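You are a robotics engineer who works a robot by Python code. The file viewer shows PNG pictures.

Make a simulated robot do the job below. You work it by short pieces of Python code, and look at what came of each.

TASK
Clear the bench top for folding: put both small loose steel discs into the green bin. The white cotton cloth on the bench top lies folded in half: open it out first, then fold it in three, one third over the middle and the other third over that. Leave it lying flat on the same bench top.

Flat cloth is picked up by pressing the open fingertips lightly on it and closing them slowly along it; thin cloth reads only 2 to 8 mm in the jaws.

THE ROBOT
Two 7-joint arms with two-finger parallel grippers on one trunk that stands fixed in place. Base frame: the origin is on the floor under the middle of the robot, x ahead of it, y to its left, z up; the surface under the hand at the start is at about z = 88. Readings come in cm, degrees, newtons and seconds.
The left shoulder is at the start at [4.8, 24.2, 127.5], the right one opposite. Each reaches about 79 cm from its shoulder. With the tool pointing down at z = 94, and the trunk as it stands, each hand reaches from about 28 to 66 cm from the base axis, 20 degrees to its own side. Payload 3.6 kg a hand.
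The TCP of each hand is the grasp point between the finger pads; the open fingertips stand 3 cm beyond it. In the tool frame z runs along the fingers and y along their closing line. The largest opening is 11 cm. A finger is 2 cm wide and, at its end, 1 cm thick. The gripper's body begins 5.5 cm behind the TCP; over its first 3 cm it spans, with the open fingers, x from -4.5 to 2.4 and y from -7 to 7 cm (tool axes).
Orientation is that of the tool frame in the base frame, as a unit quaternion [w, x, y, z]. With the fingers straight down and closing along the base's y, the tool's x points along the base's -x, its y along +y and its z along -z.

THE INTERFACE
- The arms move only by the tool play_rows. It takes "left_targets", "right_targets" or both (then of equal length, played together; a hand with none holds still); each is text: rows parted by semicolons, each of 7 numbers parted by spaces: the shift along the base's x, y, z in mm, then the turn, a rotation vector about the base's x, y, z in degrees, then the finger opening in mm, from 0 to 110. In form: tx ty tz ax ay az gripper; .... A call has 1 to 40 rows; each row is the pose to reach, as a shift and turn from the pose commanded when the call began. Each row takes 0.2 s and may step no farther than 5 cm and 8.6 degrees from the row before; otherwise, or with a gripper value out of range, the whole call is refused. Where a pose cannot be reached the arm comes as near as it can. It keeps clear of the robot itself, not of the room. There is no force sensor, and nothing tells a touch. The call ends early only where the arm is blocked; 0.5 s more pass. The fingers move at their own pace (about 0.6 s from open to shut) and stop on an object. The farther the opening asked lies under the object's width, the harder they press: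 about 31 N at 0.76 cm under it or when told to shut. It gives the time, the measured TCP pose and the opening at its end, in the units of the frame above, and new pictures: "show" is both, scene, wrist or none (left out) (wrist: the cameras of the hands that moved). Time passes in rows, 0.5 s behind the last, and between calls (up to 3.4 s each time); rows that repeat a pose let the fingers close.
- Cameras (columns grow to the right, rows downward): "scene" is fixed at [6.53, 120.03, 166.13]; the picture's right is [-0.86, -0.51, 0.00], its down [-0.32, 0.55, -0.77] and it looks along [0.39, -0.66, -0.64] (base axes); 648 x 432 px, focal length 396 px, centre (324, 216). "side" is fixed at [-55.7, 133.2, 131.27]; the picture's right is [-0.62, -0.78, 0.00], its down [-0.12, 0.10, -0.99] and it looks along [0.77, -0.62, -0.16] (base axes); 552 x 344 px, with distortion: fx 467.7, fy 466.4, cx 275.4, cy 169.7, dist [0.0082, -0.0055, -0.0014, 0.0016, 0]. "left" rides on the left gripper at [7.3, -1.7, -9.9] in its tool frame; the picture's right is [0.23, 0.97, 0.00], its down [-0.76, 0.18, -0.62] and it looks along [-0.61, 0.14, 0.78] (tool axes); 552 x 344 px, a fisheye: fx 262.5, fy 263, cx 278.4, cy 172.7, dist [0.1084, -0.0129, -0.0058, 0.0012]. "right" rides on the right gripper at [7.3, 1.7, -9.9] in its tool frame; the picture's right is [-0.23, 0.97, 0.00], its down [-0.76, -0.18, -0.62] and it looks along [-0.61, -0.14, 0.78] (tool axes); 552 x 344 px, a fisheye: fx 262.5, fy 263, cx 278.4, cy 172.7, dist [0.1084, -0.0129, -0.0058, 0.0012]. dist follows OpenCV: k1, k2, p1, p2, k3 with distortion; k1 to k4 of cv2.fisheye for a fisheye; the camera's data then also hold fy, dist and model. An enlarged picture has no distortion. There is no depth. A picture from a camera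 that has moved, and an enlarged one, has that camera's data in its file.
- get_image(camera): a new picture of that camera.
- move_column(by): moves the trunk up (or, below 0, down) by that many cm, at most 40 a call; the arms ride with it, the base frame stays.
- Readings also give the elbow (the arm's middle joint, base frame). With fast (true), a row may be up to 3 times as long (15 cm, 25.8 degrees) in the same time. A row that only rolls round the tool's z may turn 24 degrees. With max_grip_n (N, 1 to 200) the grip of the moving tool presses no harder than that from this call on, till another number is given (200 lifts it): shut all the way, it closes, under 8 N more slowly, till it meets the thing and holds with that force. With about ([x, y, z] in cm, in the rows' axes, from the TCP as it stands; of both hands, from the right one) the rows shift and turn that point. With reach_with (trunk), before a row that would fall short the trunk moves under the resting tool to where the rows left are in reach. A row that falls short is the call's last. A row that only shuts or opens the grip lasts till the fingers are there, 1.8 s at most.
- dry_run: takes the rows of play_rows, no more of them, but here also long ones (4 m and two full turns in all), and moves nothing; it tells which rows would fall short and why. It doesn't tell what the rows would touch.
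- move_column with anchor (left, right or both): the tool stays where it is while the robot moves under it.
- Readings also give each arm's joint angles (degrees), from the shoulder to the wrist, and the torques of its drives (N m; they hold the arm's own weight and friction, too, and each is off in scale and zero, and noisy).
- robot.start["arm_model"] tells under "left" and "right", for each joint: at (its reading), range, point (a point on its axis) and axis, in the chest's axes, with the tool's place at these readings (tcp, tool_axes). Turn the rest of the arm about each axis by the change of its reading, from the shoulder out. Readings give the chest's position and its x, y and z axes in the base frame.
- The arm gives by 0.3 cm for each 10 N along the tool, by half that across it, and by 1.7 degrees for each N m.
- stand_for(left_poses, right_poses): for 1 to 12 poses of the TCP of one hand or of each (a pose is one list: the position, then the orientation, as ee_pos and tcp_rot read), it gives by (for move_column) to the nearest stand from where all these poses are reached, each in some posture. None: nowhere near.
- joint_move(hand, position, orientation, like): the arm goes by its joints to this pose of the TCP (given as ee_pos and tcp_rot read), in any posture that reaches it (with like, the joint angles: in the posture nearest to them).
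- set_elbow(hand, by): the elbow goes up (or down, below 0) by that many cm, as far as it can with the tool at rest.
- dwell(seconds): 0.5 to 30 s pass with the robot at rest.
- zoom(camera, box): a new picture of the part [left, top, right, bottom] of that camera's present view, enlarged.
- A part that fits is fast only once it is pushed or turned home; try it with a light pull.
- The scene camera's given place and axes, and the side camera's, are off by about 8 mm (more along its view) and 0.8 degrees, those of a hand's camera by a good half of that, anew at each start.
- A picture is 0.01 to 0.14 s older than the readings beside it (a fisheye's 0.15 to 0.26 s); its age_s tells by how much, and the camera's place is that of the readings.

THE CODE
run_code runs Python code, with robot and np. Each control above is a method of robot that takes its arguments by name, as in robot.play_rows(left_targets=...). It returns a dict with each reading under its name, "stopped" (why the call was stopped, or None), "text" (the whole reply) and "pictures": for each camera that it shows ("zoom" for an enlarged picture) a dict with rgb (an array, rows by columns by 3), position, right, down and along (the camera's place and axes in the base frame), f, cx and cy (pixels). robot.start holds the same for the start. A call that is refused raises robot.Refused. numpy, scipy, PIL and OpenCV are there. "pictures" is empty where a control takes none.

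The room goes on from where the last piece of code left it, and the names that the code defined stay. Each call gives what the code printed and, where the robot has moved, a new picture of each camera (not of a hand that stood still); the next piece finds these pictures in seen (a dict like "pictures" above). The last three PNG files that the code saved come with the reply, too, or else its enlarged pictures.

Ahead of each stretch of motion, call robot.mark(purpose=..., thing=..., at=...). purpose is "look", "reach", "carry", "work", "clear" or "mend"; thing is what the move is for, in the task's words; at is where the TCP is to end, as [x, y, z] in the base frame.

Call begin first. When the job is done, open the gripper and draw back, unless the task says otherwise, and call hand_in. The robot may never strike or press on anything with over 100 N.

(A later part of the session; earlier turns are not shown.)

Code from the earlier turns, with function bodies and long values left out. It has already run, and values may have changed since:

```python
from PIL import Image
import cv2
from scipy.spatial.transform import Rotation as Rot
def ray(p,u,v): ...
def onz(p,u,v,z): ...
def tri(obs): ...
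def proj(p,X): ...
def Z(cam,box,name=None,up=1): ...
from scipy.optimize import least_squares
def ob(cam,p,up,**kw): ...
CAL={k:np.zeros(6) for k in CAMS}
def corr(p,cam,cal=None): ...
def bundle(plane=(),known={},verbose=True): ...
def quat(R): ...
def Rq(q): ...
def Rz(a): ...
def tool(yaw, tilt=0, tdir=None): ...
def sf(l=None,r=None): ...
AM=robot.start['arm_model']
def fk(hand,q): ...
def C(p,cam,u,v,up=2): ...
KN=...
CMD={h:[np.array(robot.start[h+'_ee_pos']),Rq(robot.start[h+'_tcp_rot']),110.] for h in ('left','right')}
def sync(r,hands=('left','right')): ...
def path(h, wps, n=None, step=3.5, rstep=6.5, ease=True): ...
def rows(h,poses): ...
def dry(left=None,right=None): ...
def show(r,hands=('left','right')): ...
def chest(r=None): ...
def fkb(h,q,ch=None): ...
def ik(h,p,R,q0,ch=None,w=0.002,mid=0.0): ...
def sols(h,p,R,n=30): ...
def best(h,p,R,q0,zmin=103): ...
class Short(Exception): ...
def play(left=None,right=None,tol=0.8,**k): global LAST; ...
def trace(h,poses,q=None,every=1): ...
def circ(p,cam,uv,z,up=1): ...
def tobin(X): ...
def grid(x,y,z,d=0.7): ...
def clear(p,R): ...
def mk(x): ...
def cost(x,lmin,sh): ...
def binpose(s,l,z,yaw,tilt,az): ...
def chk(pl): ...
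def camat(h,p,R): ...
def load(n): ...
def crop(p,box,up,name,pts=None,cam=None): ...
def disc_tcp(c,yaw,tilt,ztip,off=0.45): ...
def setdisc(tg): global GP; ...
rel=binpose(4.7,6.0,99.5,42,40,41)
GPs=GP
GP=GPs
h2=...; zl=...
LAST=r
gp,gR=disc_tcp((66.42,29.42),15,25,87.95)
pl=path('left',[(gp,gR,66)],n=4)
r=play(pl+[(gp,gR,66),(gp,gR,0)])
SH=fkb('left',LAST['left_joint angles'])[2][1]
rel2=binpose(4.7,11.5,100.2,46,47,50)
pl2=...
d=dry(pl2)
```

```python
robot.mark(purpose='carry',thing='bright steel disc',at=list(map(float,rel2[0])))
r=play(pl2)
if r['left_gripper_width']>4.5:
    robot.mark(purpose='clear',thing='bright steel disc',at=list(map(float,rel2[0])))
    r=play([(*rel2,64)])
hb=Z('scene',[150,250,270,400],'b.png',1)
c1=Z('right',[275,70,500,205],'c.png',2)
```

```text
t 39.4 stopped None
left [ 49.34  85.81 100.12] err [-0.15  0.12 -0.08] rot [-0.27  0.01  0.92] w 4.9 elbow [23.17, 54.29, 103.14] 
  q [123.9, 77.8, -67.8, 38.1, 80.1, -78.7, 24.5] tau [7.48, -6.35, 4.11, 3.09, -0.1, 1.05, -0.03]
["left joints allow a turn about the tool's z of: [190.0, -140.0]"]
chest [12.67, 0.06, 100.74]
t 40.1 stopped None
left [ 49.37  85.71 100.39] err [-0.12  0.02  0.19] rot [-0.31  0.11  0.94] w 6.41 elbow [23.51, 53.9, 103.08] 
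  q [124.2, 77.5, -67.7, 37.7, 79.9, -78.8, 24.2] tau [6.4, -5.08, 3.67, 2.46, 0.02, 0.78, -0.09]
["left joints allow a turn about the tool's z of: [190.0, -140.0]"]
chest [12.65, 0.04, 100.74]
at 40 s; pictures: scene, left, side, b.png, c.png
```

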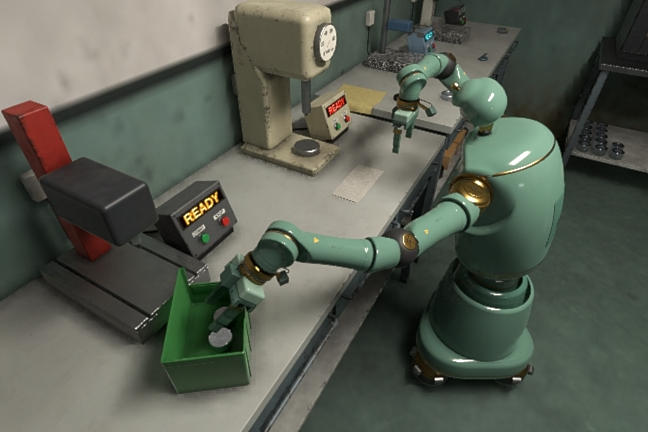

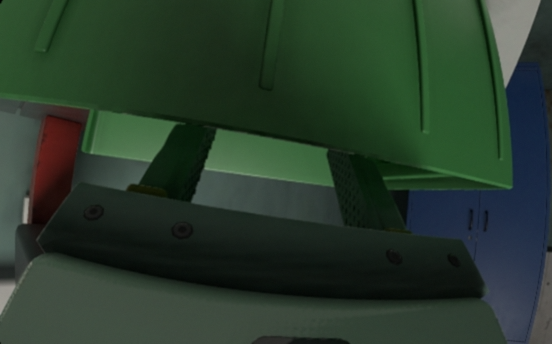

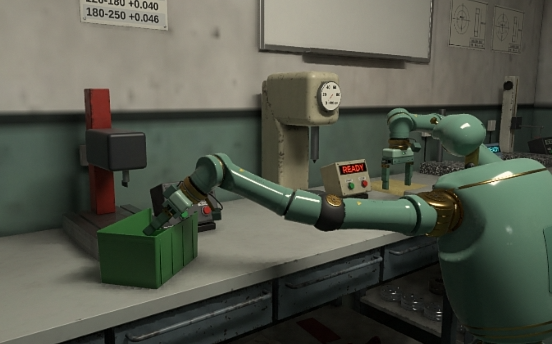

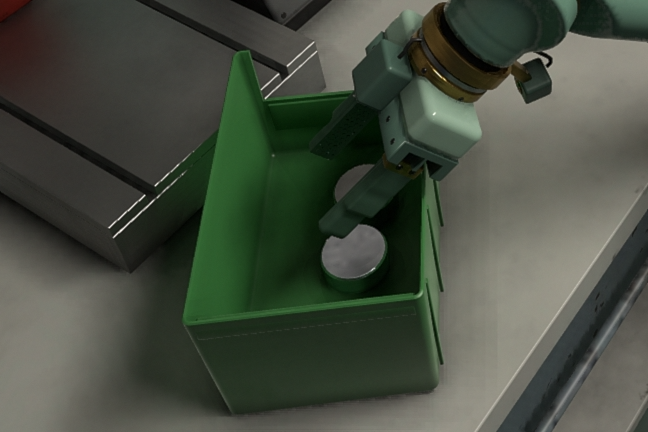

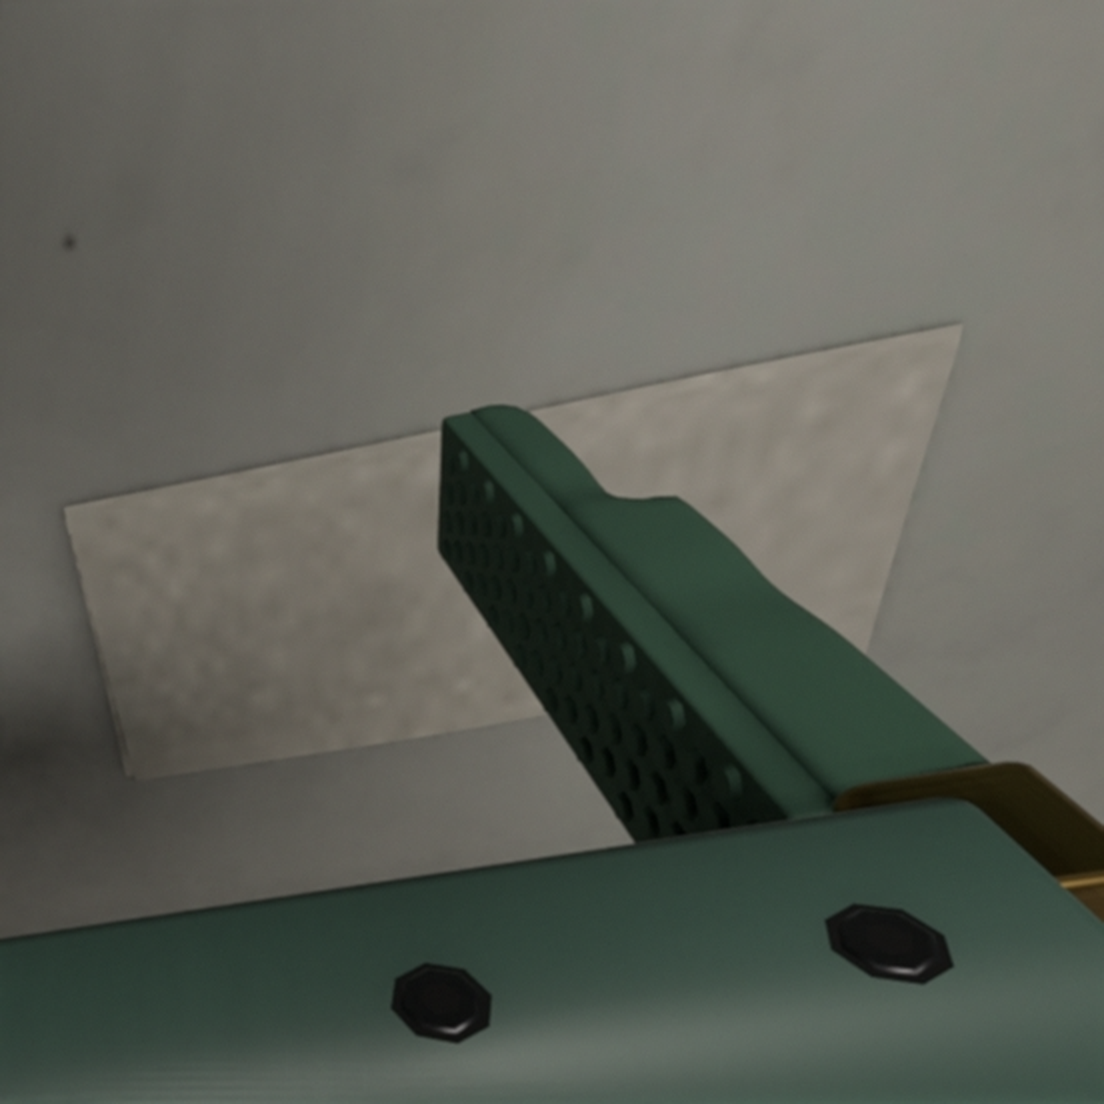

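```python
e1=Z('side',[314,215,362,240],'a.png',2)
e2=Z('scene',[328,180,370,210],'b.png',2)
e3=Z('right',[280,105,350,195],'c.png',2)
```

```text
at 40 s; pictures: a.png, b.png, c.png
```

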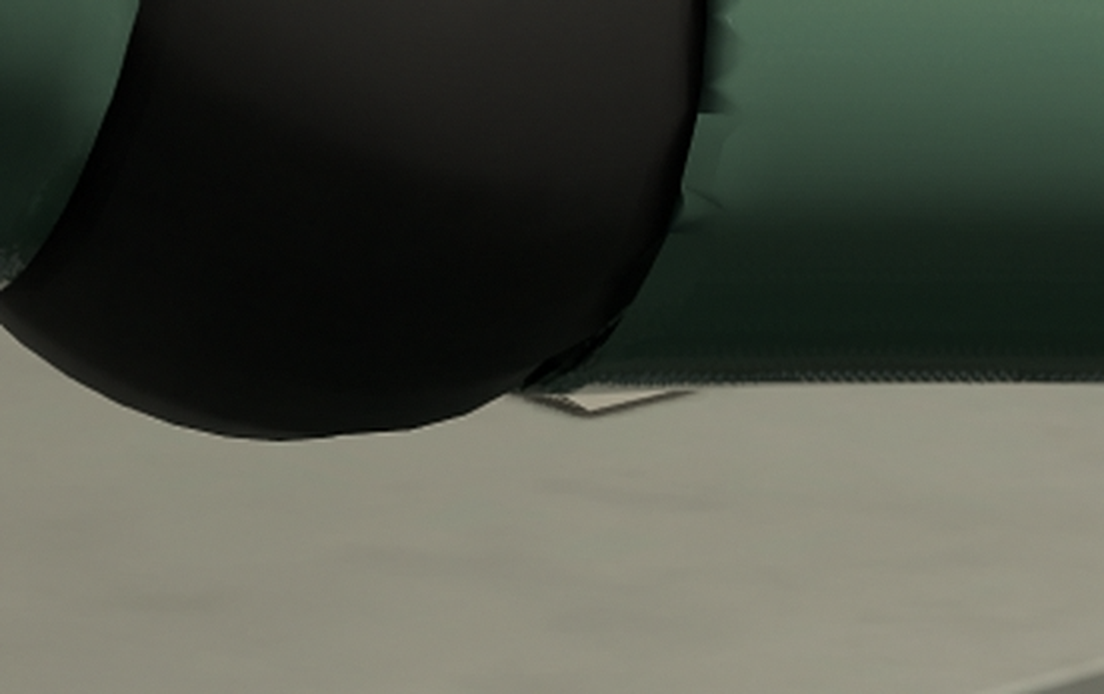

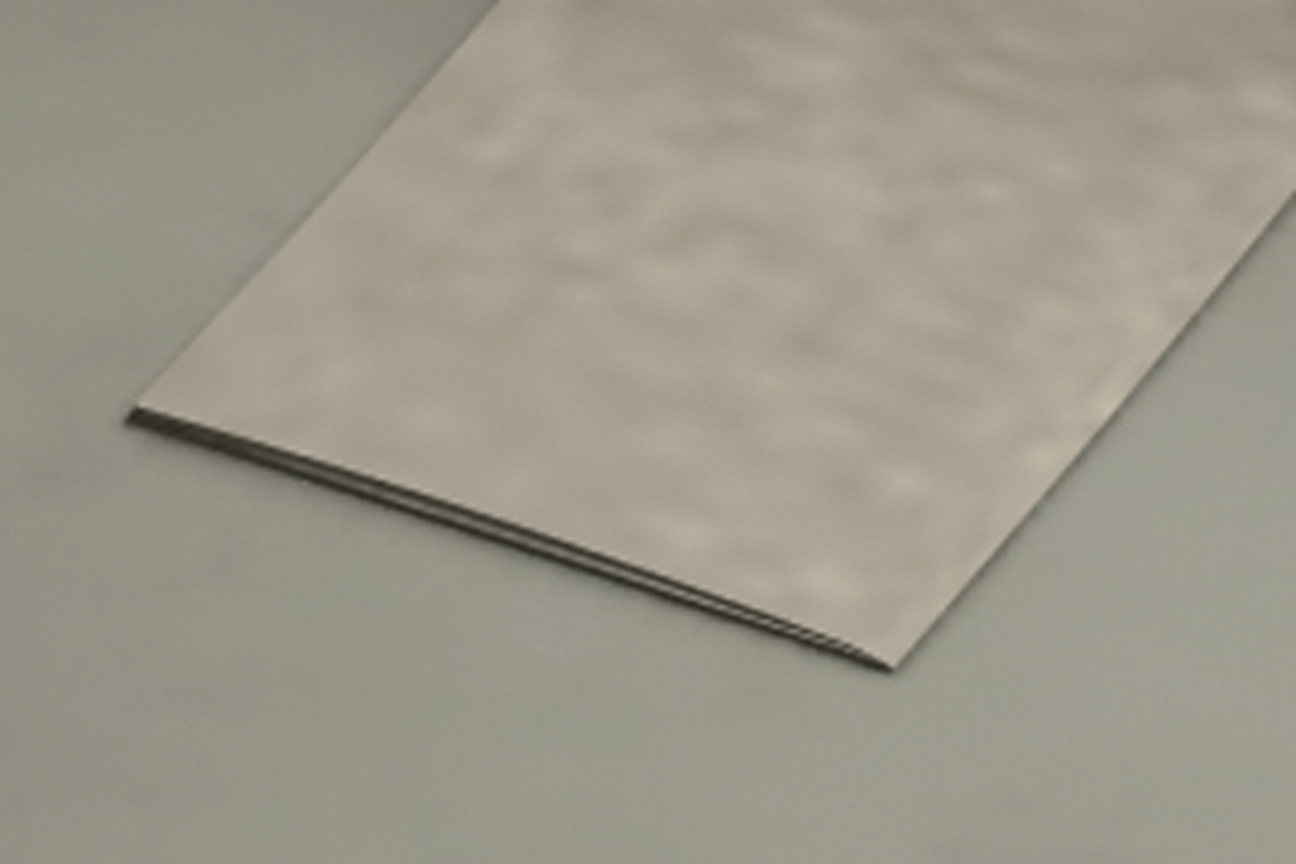

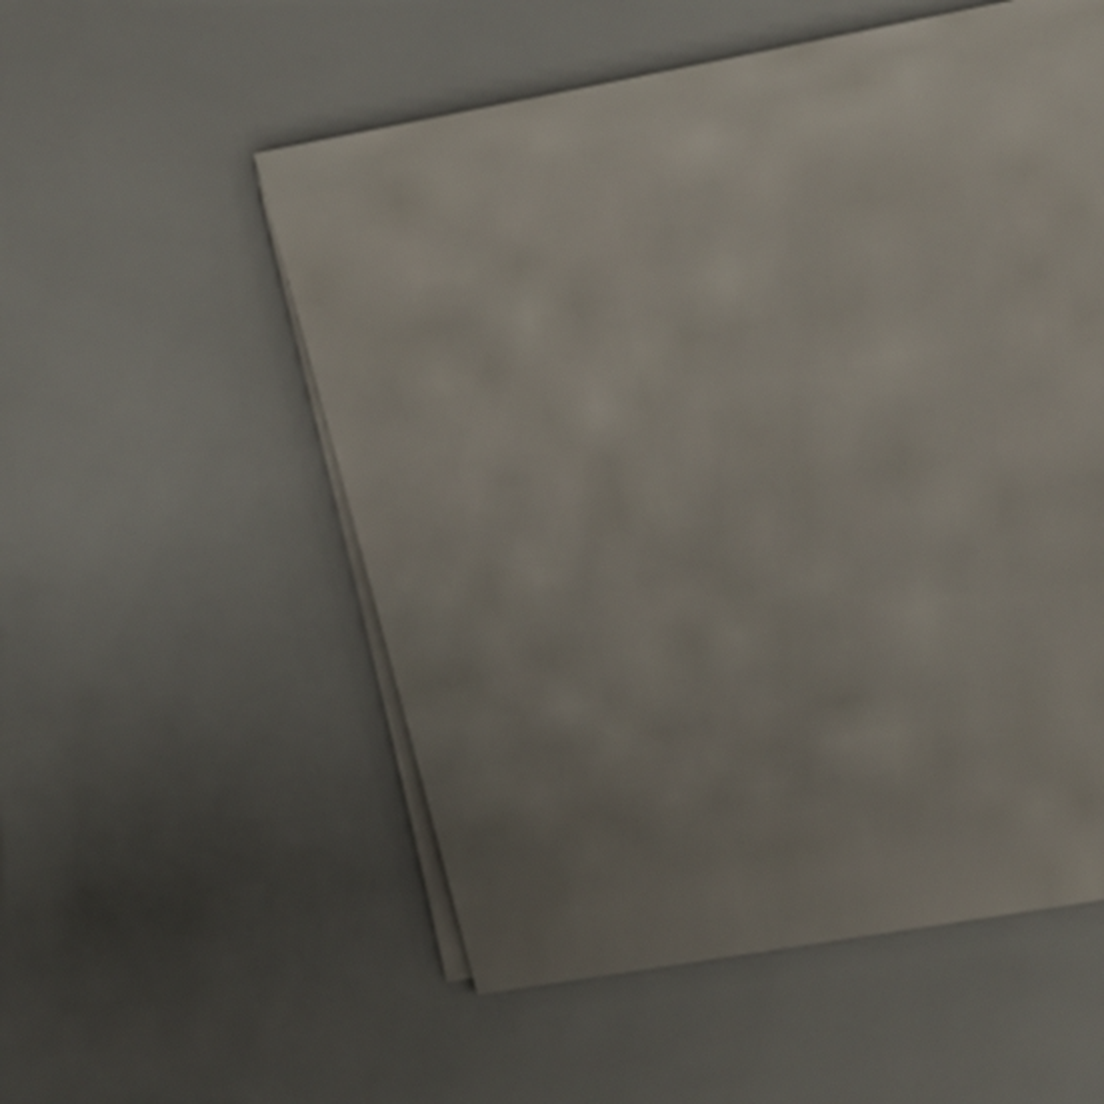

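```python
def chest_at(z):
    p=np.radians(np.interp(z,[100.07,127.56],[21.1,4.56]))
    return np.array([36.2*np.sin(p),0,z]),Rot.from_euler('y',p).as_matrix()
def best(h,p,R,q0,ch,zmin=104):
    rg=np.array(AM[h]['range'])
    def f(q):
        a,B,pts=fkb(h,q,ch)
        m=np.minimum(q-rg[:,0],rg[:,1]-q)
        return np.concatenate([(a-p)*3,Rot.from_matrix(B@R.T).as_rotvec()*100,0.0005*(q-q0),0.02*np.maximum(0,35-m),[0.3*max(0,zmin-pts[3][2])]])
    s=least_squares(f,np.clip(q0,rg[:,0]+.1,rg[:,1]-.1),bounds=(rg[:,0],rg[:,1]),max_nfev=50)
    q=s.x;return q,np.linalg.norm(s.fun[:6])/3,np.minimum(q-rg[:,0],rg[:,1]-q).min(),fkb(h,q,ch)[2][3]
for cz in (106,111):
  ch=chest_at(cz);print('chest',cz)
  for h,y,yaw,q0 in [('left',24,-88,[127,40,-78,110,140,-125,10]),('left',24,-88,[125,40,-85,100,-115,120,110]),('right',6.5,92,[130,5,-86,75,-90,116,140]),('right',6.5,92,[130,5,-86,75,140,-116,-100])]:
    print(' ',h,q0)
    for p in [(58,y,91),(52,y,91),(42,y,91),(44,y,111)]:
        q,e,m,el=best(h,np.array(p,float),tool(yaw),np.array(q0,float),ch)
        print('    ',p,q.round(),'err %.2f margin %.0f'%(e,m),el.round())
print(LAST['right_joint angles'])
```

```text
chest 106
  left [127, 40, -78, 110, 140, -125, 10]
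     (58, 24, 91) [ 109.   44.  -84.   93.  132. -120.    2.] err 0.00 margin 32 [ 37.  44. 106.]
     (52, 24, 91) [ 123.   51. -102.  109.  133. -106.    3.] err 0.00 margin 31 [ 34.  47. 111.]
     (42, 24, 91) [ 135.   60. -112.  132.  133. -100.   12.] err 0.00 margin 12 [ 29.  50. 113.]
     (44, 24, 111) [ 168.   49. -121.  113.  164. -111.    2.] err 2.99 margin 0 [ 25.  46. 124.]
  left [125, 40, -85, 100, -115, 120, 110]
     (58, 24, 91) [ 115.   44.  -93.   93. -121.  112.  104.] err 0.00 margin 43 [ 37.  44. 109.]
     (52, 24, 91) [ 115.   52.  -92.  109. -121.  113.  113.] err 0.00 margin 35 [ 34.  47. 108.]
     (42, 24, 91) [ 118.   62.  -91.  132. -118.  113.  126.] err 0.00 margin 12 [ 30.  50. 108.]
     (44, 24, 111) [ 147.   51.  -91.  109. -110.  140.  101.] err 0.00 margin 23 [ 30.  47. 119.]
  right [130, 5, -86, 75, -90, 116, 140]
     (58, 6.5, 91) [ 113.   -5.  -90.   60. -121.  113.  117.] err 0.00 margin 18 [ 43. -18. 109.]
     (52, 6.5, 91) [ 114.   -0.  -90.   79. -119.  111.  131.] err 0.00 margin 23 [ 44. -21. 109.]
     (42, 6.5, 91) [ 106.    1.  -81.  101. -132.  124.  145.] err 0.00 margin 24 [ 44. -22. 105.]
     (44, 6.5, 111) [ 139.   -1.  -81.   78. -107.  130.  126.] err 0.00 margin 22 [ 39. -21. 122.]
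  right [130, 5, -86, 75, 140, -116, -100]
     (58, 6.5, 91) [ 111.   -5.  -86.   60.  130. -116.   12.] err 0.00 margin 18 [ 44. -18. 108.]
     (52, 6.5, 91) [ 111.   -0.  -86.   79.  132. -116.   26.] err 0.00 margin 23 [ 44. -21. 108.]
     (42, 6.5, 91) [ 116.    2.  -89.  101.  133. -109.   42.] err 0.00 margin 25 [ 44. -22. 110.]
     (44, 6.5, 111) [ 136.   -1.  -78.   80.  164. -131.   42.] err 0.82 margin 0 [ 40. -21. 121.]
chest 111
  left [127, 40, -78, 110, 140, -125, 10]
     (58, 24, 91) [ 100.   42.  -84.   89.  124. -114.   -4.] err 0.00 margin 40 [ 36.  43. 109.]
     (52, 24, 91) [ 100.   50.  -85.  105.  124. -113.    5.] err 0.00 margin 39 [ 33.  46. 109.]
     (42, 24, 91) [ 104.   60.  -90.  129.  124. -109.   16.] err 0.00 margin 15 [ 29.  50. 110.]
     (44, 24, 111) [ 143.   53. -100.  112.  163. -125.   16.] err 0.00 margin 1 [ 28.  47. 123.]
  left [125, 40, -85, 100, -115, 120, 110]
     (58, 24, 91) [ 107.   42.  -94.   89. -122.  106.  105.] err 0.00 margin 42 [ 36.  43. 111.]
     (52, 24, 91) [ 107.   50.  -94.  105. -123.  106.  114.] err 0.00 margin 39 [ 33.  46. 111.]
     (42, 24, 91) [ 108.   60.  -95.  129. -123.  106.  128.] err 0.00 margin 15 [ 29.  50. 111.]
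     (44, 24, 111) [ 137.   53.  -92.  112. -110.  131.  107.] err 0.00 margin 32 [ 29.  47. 122.]
  right [130, 5, -86, 75, -90, 116, 140]
     (58, 6.5, 91) [ 104.   -7.  -90.   54. -125.  109.  114.] err 0.00 margin 16 [ 42. -17. 110.]
     (52, 6.5, 91) [ 104.   -1.  -90.   75. -125.  109.  129.] err 0.00 margin 22 [ 42. -21. 110.]
     (42, 6.5, 91) [  99.    2.  -86.   98. -133.  116.  145.] err 0.00 margin 25 [ 42. -22. 108.]
     (44, 6.5, 111) [135.   1. -90.  82. -98. 116. 132.] err 0.00 margin 24 [ 38. -22. 126.]
  right [130, 5, -86, 75, 140, -116, -100]
     (58, 6.5, 91) [ 104.   -7.  -90.   54.  125. -109.    4.] err 0.00 margin 16 [ 42. -17. 110.]
     (52, 6.5, 91) [ 104.   -1.  -90.   75.  125. -109.   19.] err 0.00 margin 22 [ 42. -21. 110.]
     (42, 6.5, 91) [ 109.    2.  -96.   98.  125. -101.   35.] err 0.00 margin 25 [ 42. -22. 113.]
     (44, 6.5, 111) [ 128.   -0.  -81.   82.  157. -126.   39.] err 0.00 margin 7 [ 39. -21. 123.]
[147.4, 7.4, -86.5, 95.7, -90.3, 114.9, -127.3]
at 40 s; pictures: none, as the robot has not moved
```

```python
T=np.array(LAST['right_ee_pos']);Rt=Rq(LAST['right_tcp_rot']);w=LAST['right_gripper_width']/2+0.08
ob('right',c1,2,g3=(444,419),g4=(438,549),NR=(64,507),NL=(962,323),FR=(135,779),sA=(69,242))
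ob('scene',e2,2,NL=(895,667),FL=(137,404))
KN['g3']=T+Rt@np.array([1,w,3]);KN['g4']=T+Rt@np.array([-1,w,3])
TZP=(88.0,0.06);PL=[('sA',0),('sB',0),('FL',0.4),('FR',0.4),('NR',0.15),('NL',0.15),('bB0',0),('bA0',0)]
P,TZ=bundle(PL,KN,verbose=False);print(TZ,CAL)
for k in ('FL','FR','NR','NL'): print(k,P[k])
ey=(P['FL']-P['FR']+P['NL']-P['NR'])/2;print(np.linalg.norm(ey),np.linalg.norm(P['FR']-P['NR']),np.linalg.norm(P['FL']-P['NL']));ey[2]=0;ey/=np.linalg.norm(ey);ex=np.array([ey[1],-ey[0],0]);cyaw=np.degrees(np.arctan2(ex[1],ex[0]));print(cyaw)
def at(p,z): return np.array([p[0],p[1],z])
OP=56
pL=at(P['FL']-2.0*ey-(0.7+OP/20)*ex,93.2);pR=at(P['FR']+2.0*ey-(0.7+OP/20)*ex,93.2);RL=tool(cyaw-90);RR=tool(cyaw+90);print(pL,pR)
pl=path('left',[(*binpose(3.5,11.5,103.3,46,50,50),64),(*binpose(0,11,106.4,46,49,49),64),((47.5,71,106),tool(32,38,42),62),((50,45,101),tool(-25,17,35),58),(pL+[0,2.5,3],tool(cyaw-80,2,20),OP),(pL,RL,OP)],step=4,rstep=7.3)
print(len(pl));GPs=GP;GP=GP[:-48];chk(pl);GP=GPs;trace('left',pl,every=3);d=dry(pl)
```

```text
87.94500454543534 {'scene': array([-0.21,  0.41,  0.19,  0.74,  1.25, -0.25]), 'side': array([-0.16,  0.33,  0.81,  0.06,  0.08, -0.23]), 'left': array([ 0.14,  0.28,  0.13,  0.09, -0.2 ,  0.38]), 'right': array([-0.17,  0.26,  0.32,  0.24, -0.03, -0.28])}
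FL [55.45 26.11 88.3 ]
FR [56.66  4.3  88.23]
NR [46.86  3.38 88.07]
NL [46.51 25.09 88.09]
21.774325524568688 9.836910613475924 9.000516601468943
2.0519585911594613
[52.02 23.99 93.2 ] [53.09  6.18 93.2 ]
27
clear [2.34 2.98 3.2  3.22 2.83 3.12 4.43 5.5  6.33 7.42 9.   9.   9.   9.
 9.   9.   9.   9.   9.   9.   9.   9.   9.   9.   9.   9.   9.  ]
wrist [58.03 57.42 56.46 55.28 54.   52.69 51.35 49.89 48.4  46.91 45.46 44.09
 42.84 41.75 40.86 40.2  39.82 39.67 39.65 39.72 39.81 39.9  39.95 39.97
 39.9  39.66 39.43]
1 [ 48.95  85.3  102.29] [125.  80. -67.  44.  80. -79.  26.] 0.00 [ 22.  54. 103.]
4 [ 46.11  81.62 106.39] [129.  86. -65.  59.  84. -95.  37.] 0.00 [ 19.  55. 103.]
7 [ 47.31  72.55 106.08] [ 129.   87.  -66.   75.  100. -115.   50.] 0.00 [ 18.  55. 102.]
10 [ 48.34  62.79 105.05] [ 129.   86.  -68.   90.  119. -133.   59.] 0.00 [ 19.  55. 103.]
13 [ 49.27  52.63 102.86] [ 130.   82.  -72.  101.  139. -146.   65.] 0.00 [ 21.  55. 103.]
16 [ 50.19  43.29 100.63] [ 130.   75.  -76.  108.  151. -149.   62.] 0.00 [ 25.  54. 104.]
19 [51.22 35.5  99.17] [ 127.   66.  -76.  109.  156. -146.   53.] 0.00 [ 29.  51. 105.]
22 [51.87 29.78 97.67] [ 123.   58.  -74.  108.  158. -145.   43.] 0.00 [ 33.  49. 105.]
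25 [52.02 25.88 95.73] [ 118.   52.  -72.  108.  158. -143.   35.] 0.00 [ 35.  47. 104.]
27 [52.02 23.99 93.2 ] [ 113.   50.  -70.  109.  155. -142.   29.] 0.00 [ 37.  46. 102.]
every row is in reach
at 40 s; pictures: scene, side
```

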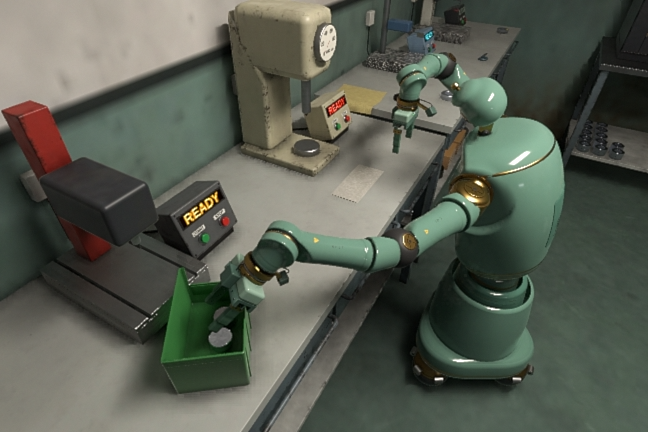

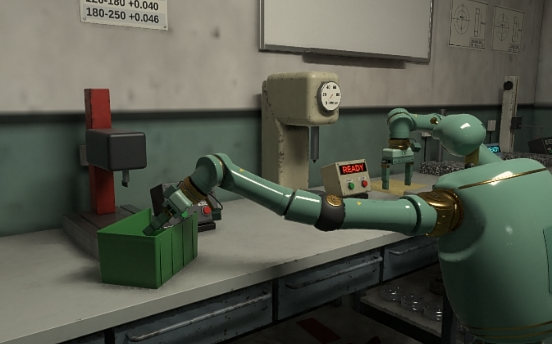

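```python
pl=path('left',[(*binpose(3.5,11.5,103.3,46,50,50),64),(*binpose(0,11,106.4,46,49,49),64),((47.3,71,106),tool(36,40,44),62),((47.5,52,102),tool(5,27,42),60)],step=4,rstep=7.3)
n=len(pl);pr=path('right',[((45,4,102),tool(-95),85)],n=n);print(n)
GPs=GP;GP=GP[:-48];chk(pl);GP=GPs;trace('left',pl,every=4);trace('right',pr,every=6);d=dry(pl,pr)
if d['text'].startswith('every'):
    robot.mark(purpose='reach',thing='white cotton cloth',at=list(map(float,pL)))
    r=play(pl,pr)
    r=robot.move_column(by=10,anchor='both');LAST=r;print(r['text'])
    e1=Z('side',[314,212,384,240],'a.png',2)
```

```text
13
clear [2.29 2.97 3.24 3.09 2.83 4.16 5.93 7.38 8.86 9.   9.   9.   9.  ]
wrist [58.08 57.46 56.37 54.85 53.03 50.99 48.73 46.57 44.65 43.01 41.65 40.52
 39.52]
1 [ 48.99  85.34 102.16] [125.  80. -67.  43.  80. -79.  26.] 0.00 [ 22.  54. 103.]
5 [ 46.63  77.41 106.29] [ 128.   88.  -66.   69.   90. -103.   45.] 0.00 [ 18.  55. 102.]
9 [ 47.45  61.69 104.68] [ 127.   89.  -67.   96.  118. -132.   68.] 0.00 [ 17.  55. 102.]
13 [ 47.5  52.  102. ] [ 127.   86.  -70.  110.  136. -145.   79.] 0.00 [ 19.  55. 102.]
1 [ 41.52   3.43 103.43] [ 147.    7.  -87.   96.  -91.  115. -122.] 0.00 [ 40. -25. 119.]
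7 [ 43.36   3.73 102.68] [146.   7. -88.  93. -92. 114. -77.] 0.00 [ 40. -25. 118.]
13 [ 45.   4. 102.] [144.   6. -89.  90. -94. 115. -37.] 0.00 [ 40. -24. 118.]
every row is in reach
Traceback (most recent call last):
  File "code37", line 7, in <module>
    r=play(pl,pr)
  File "code14", line 6, in play
    r=robot.play_rows(**kw,**k);LAST=r;hs=[]
Refused: row 5 steps farther than a row can; nothing moved
at 40 s; pictures: scene, side
```

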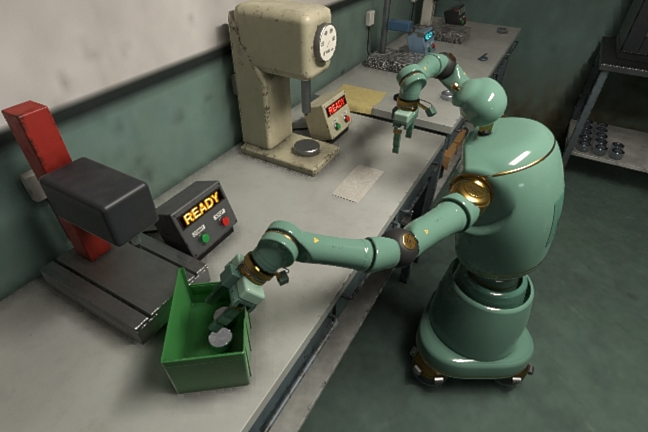

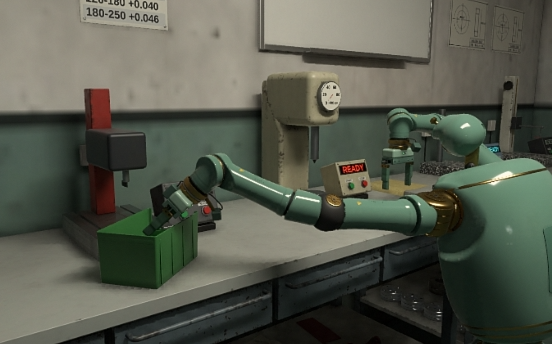

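```python
def maxstep(h,ps):
    q=[CMD[h]]+list(ps)
    return max(np.linalg.norm(np.array(b[0])-a[0]) for a,b in zip(q,q[1:])),max(np.degrees(Rot.from_matrix(b[1]@a[1].T).magnitude()) for a,b in zip(q,q[1:]))
pl=path('left',[(*binpose(3.5,11.5,103.3,46,50,50),64),(*binpose(0,11,106.4,46,49,49),64),((47.3,71,106),tool(36,40,44),62),((47.5,52,102),tool(5,27,42),60)],n=15)
pr=path('right',[((45,4,102),tool(-120),85)],n=15,ease=False)
print(maxstep('left',pl),maxstep('right',pr));d=dry(pl,pr)
if d['text'].startswith('every'):
    r=play(pl,pr)
    r=robot.move_column(by=10,anchor='both');LAST=r;print(r['text'])
    e1=Z('side',[314,212,384,240],'a.png',2)
```

```text
(np.float64(3.7649397028549383), np.float64(5.0599074037329315)) (np.float64(0.2675734582419495), np.float64(7.992398141703135))
every row is in reach
t 44.8 stopped None
left [ 47.41  51.92 102.08] err [-0.09 -0.08  0.08] rot [ 0.41 -0.05  0.61] w 5.95 elbow [19.48, 55.3, 102.09] 
  q [120.4, 85.4, -62.5, 110.1, 137.5, -148.2, 81.8] tau [6.03, -2.17, 5.78, -1.34, -0.41, -0.1, -0.1]
right [ 44.88   3.88 102.04] err [-0.12 -0.12  0.04] rot [-0.  -0.   0.1] w 8.51 elbow [40.37, -24.38, 117.85] 
  q [145.0, 5.9, -89.5, 90.7, -93.5, 114.3, -11.9] tau [14.22, 5.08, 6.18, -3.49, -0.03, -0.12, 0.08]
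["left joints allow a turn about the tool's z of: [260.0, -90.0]", "right joints allow a turn about the tool's z of: [180.0, -160.0]"]
chest [12.65, 0.02, 100.74]
time: 46.8
left_ee_pos: [47.45, 51.94, 101.97]
left_tcp_rot: [0.18, -0.047, 0.971, 0.153]
left_gripper_width: 5.95
left_joint angles: [101.9, 86.8, -71.5, 111.3, 109.6, -116.1, 65.1]
left_joint torques: [6.73, 0.62, 7.33, -1.04, -0.3, -0.15, -0.02]
left_elbow: [14.81, 55.09, 110.96]
right_ee_pos: [44.82, 4.01, 102.0]
right_tcp_rot: [0.0, 0.866, 0.501, 0.0]
right_gripper_width: 8.51
right_joint angles: [127.5, 5.7, -97.2, 92.0, -98.0, 102.4, -8.3]
right_joint torques: [15.91, 4.23, 7.05, -2.62, -0.05, -0.14, 0.08]
right_elbow: [38.67, -24.2, 122.51]
trunk travel left (down, up): [-22.0, 54.3]
chest position: [8.41, 0.08, 110.48]
chest axes: [[0.9727, -0.0001, -0.2322], [0.0, 1.0, -0.0003], [0.2322, 0.0003, 0.9727]]
at 47 s; pictures: scene, right, left, side, a.png
```

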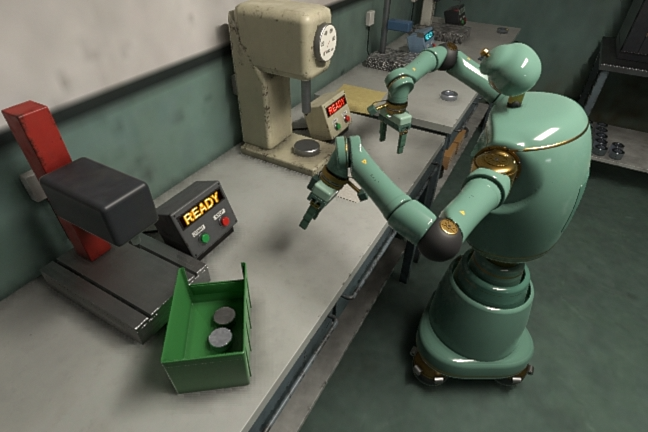

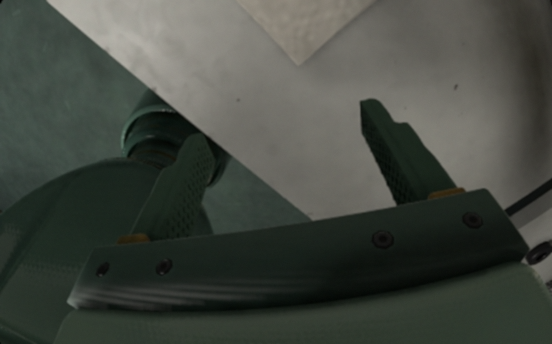

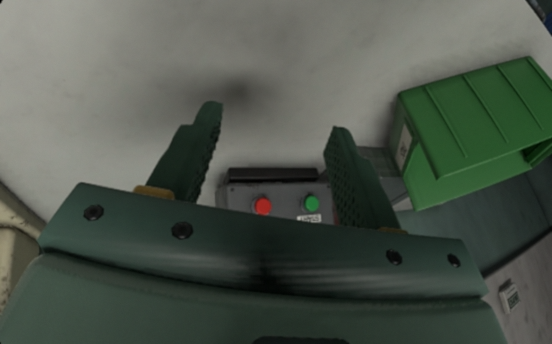

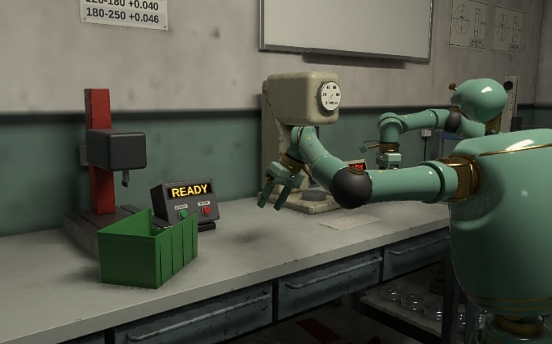

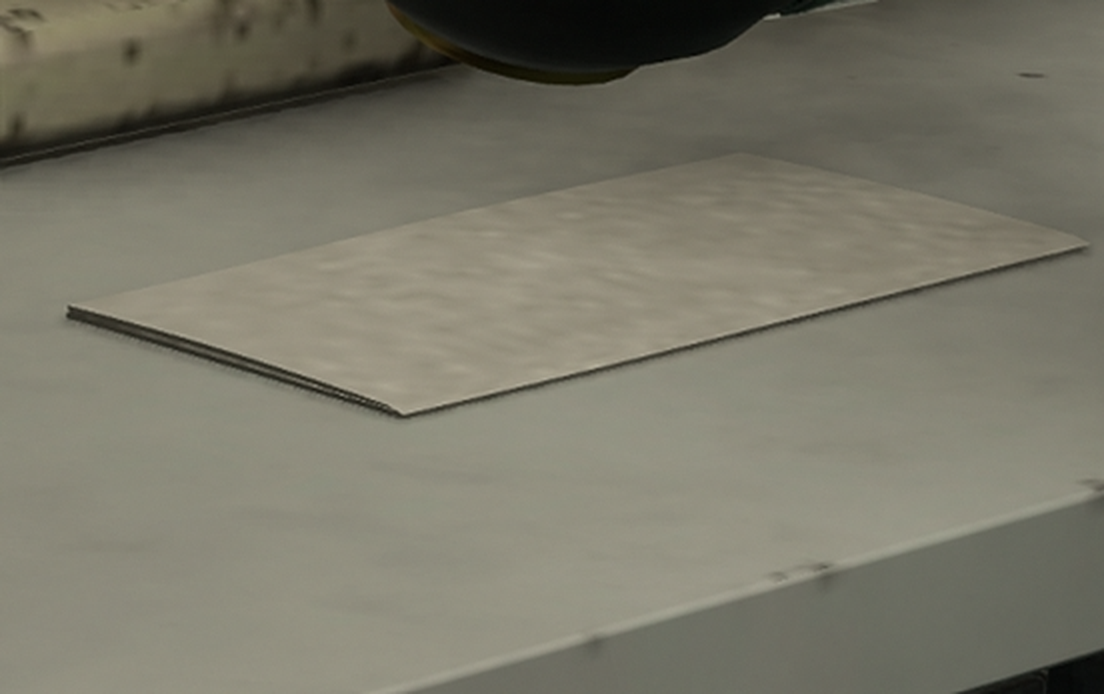

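```python
def rect(p,cam,o,u,v,ur,vr,res):
    uu,vv=np.meshgrid(np.arange(*ur,res[0]),np.arange(*vr,res[1]))
    X=np.array(o)+uu[...,None]*np.array(u)+vv[...,None]*np.array(v)
    m=proj(corr(p,cam),X.reshape(-1,3)).reshape(*uu.shape,2).astype(np.float32)
    return cv2.remap(p['rgb'],m[...,0],m[...,1],cv2.INTER_CUBIC)
u=P['FL']-P['NL'];u[2]=0;u/=np.linalg.norm(u)
Image.fromarray(np.vstack([rect(pp,cam,at(P['NL'],88),u,(0,0,-1),(-1,11),(-0.9,0.5),(0.01,0.004)) for pp,cam in ((e1,'side'),(e2,'scene'))])).save('a.png')
pl=path('left',[((50.5,32,97.5),tool(-60,8,42),58),(pL,RL,OP)],n=19,ease=False)
pr=path('right',[((50,5.5,97.5),tool(-220),65),(pR,RR,OP)],n=19,ease=False)
print(maxstep('left',pl),maxstep('right',pr));trace('left',pl,every=6);trace('right',pr,every=6);d=dry(pl,pr)
```

```text
(np.float64(1.6500971864070164), np.float64(5.243810439667131)) (np.float64(0.9734401734978161), np.float64(7.786739021517945))
1 [ 47.7   50.43 101.92] [ 102.   85.  -72.  111.  112. -118.   63.] 0.00 [ 16.  55. 111.]
7 [ 49.    41.23 100.35] [ 103.   73.  -73.  113.  126. -128.   53.] 0.00 [ 22.  53. 111.]
13 [50.43 32.4  97.64] [ 100.   61.  -73.  110.  131. -130.   36.] 0.00 [ 28.  50. 110.]
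19 [52.02 23.99 93.2 ] [  91.   47.  -69.  103.  131. -129.   13.] 0.00 [ 33.  45. 106.]
1 [ 45.32   4.12 101.86] [127.   5. -97.  91. -99. 103.  -1.] 0.00 [ 39. -24. 122.]
7 [ 47.52   4.83 100.12] [ 123.    3.  -98.   86. -102.  103.   42.] 0.00 [ 40. -23. 120.]
13 [50.07  5.52 97.42] [ 118.    1.  -98.   79. -107.  104.   85.] 0.00 [ 41. -22. 118.]
19 [53.09  6.18 93.2 ] [ 111.   -2.  -97.   70. -112.  103.  127.] 0.00 [ 41. -20. 114.]
every row is in reach
at 47 s; pictures: scene, side, a.png
```

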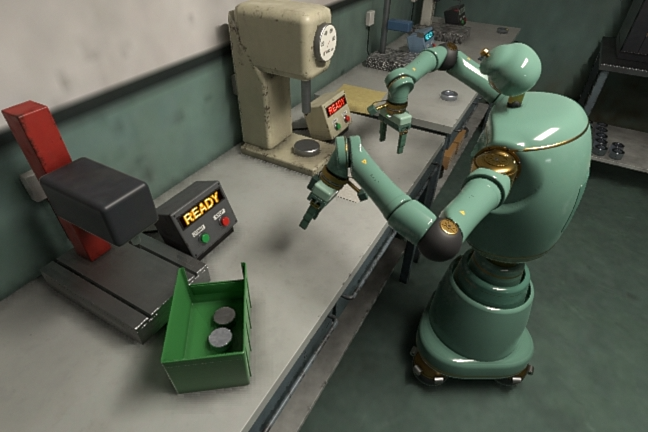

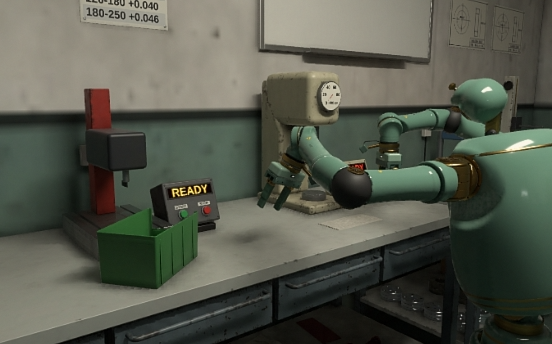

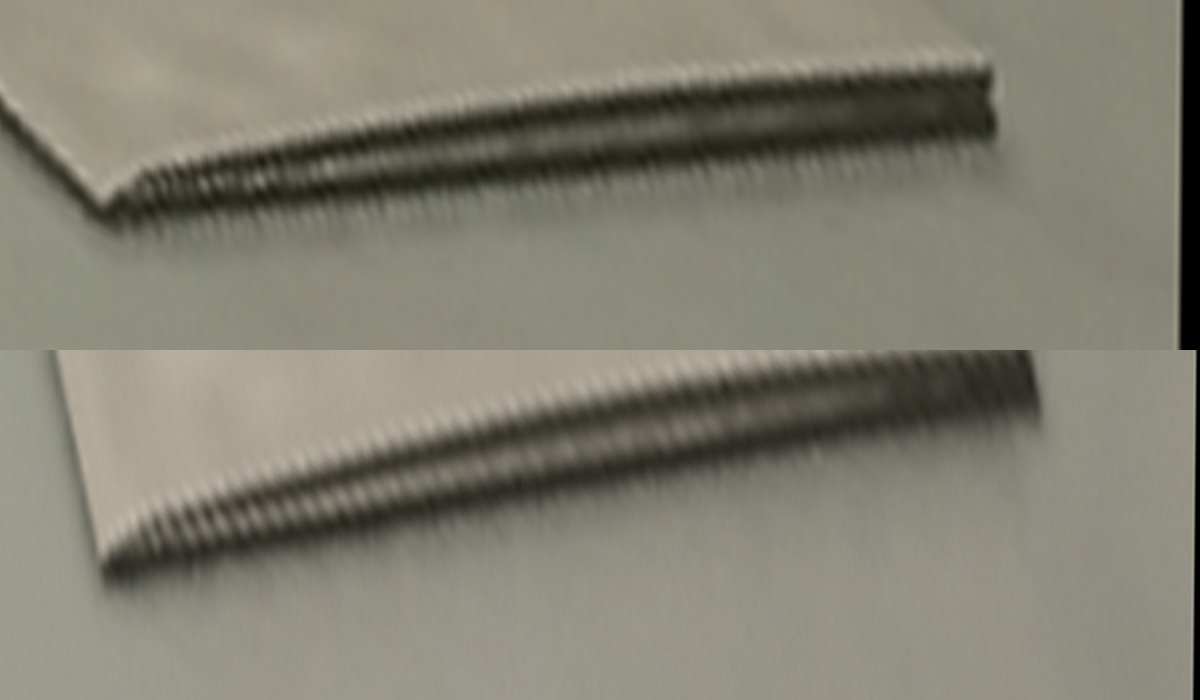

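```python
r=play(pl,pr)
hl=Z('left',[150,0,410,220],'a.png',2);hr=Z('right',[150,0,410,220],'b.png',2)
```

```text
t 51.2 stopped None
left [51.95 23.91 93.23] err [-0.07 -0.08  0.03] rot [ 0.24 -0.08  0.38] w 5.58 elbow [33.15, 45.19, 106.74] 
  q [91.5, 47.1, -70.8, 103.6, 129.8, -127.7, 12.4] tau [11.72, 0.38, 7.13, 0.26, -0.08, 0.16, 0.01]
right [53.11  6.1  93.34] err [ 0.02 -0.08  0.14] rot [0.08 0.08 0.14] w 5.64 elbow [40.65, -20.08, 114.28] 
  q [111.5, -2.2, -98.4, 69.8, -111.0, 102.4, 126.9] tau [17.88, 3.05, 6.99, -1.68, 0.02, -0.11, 0.09]
["left joints allow a turn about the tool's z of: [210.0, -190.0]", "right joints allow a turn about the tool's z of: [50.0, -300.0]"]
chest [8.19, 0.02, 110.78]
at 51 s; pictures: scene, right, left, side, a.png, b.png
```

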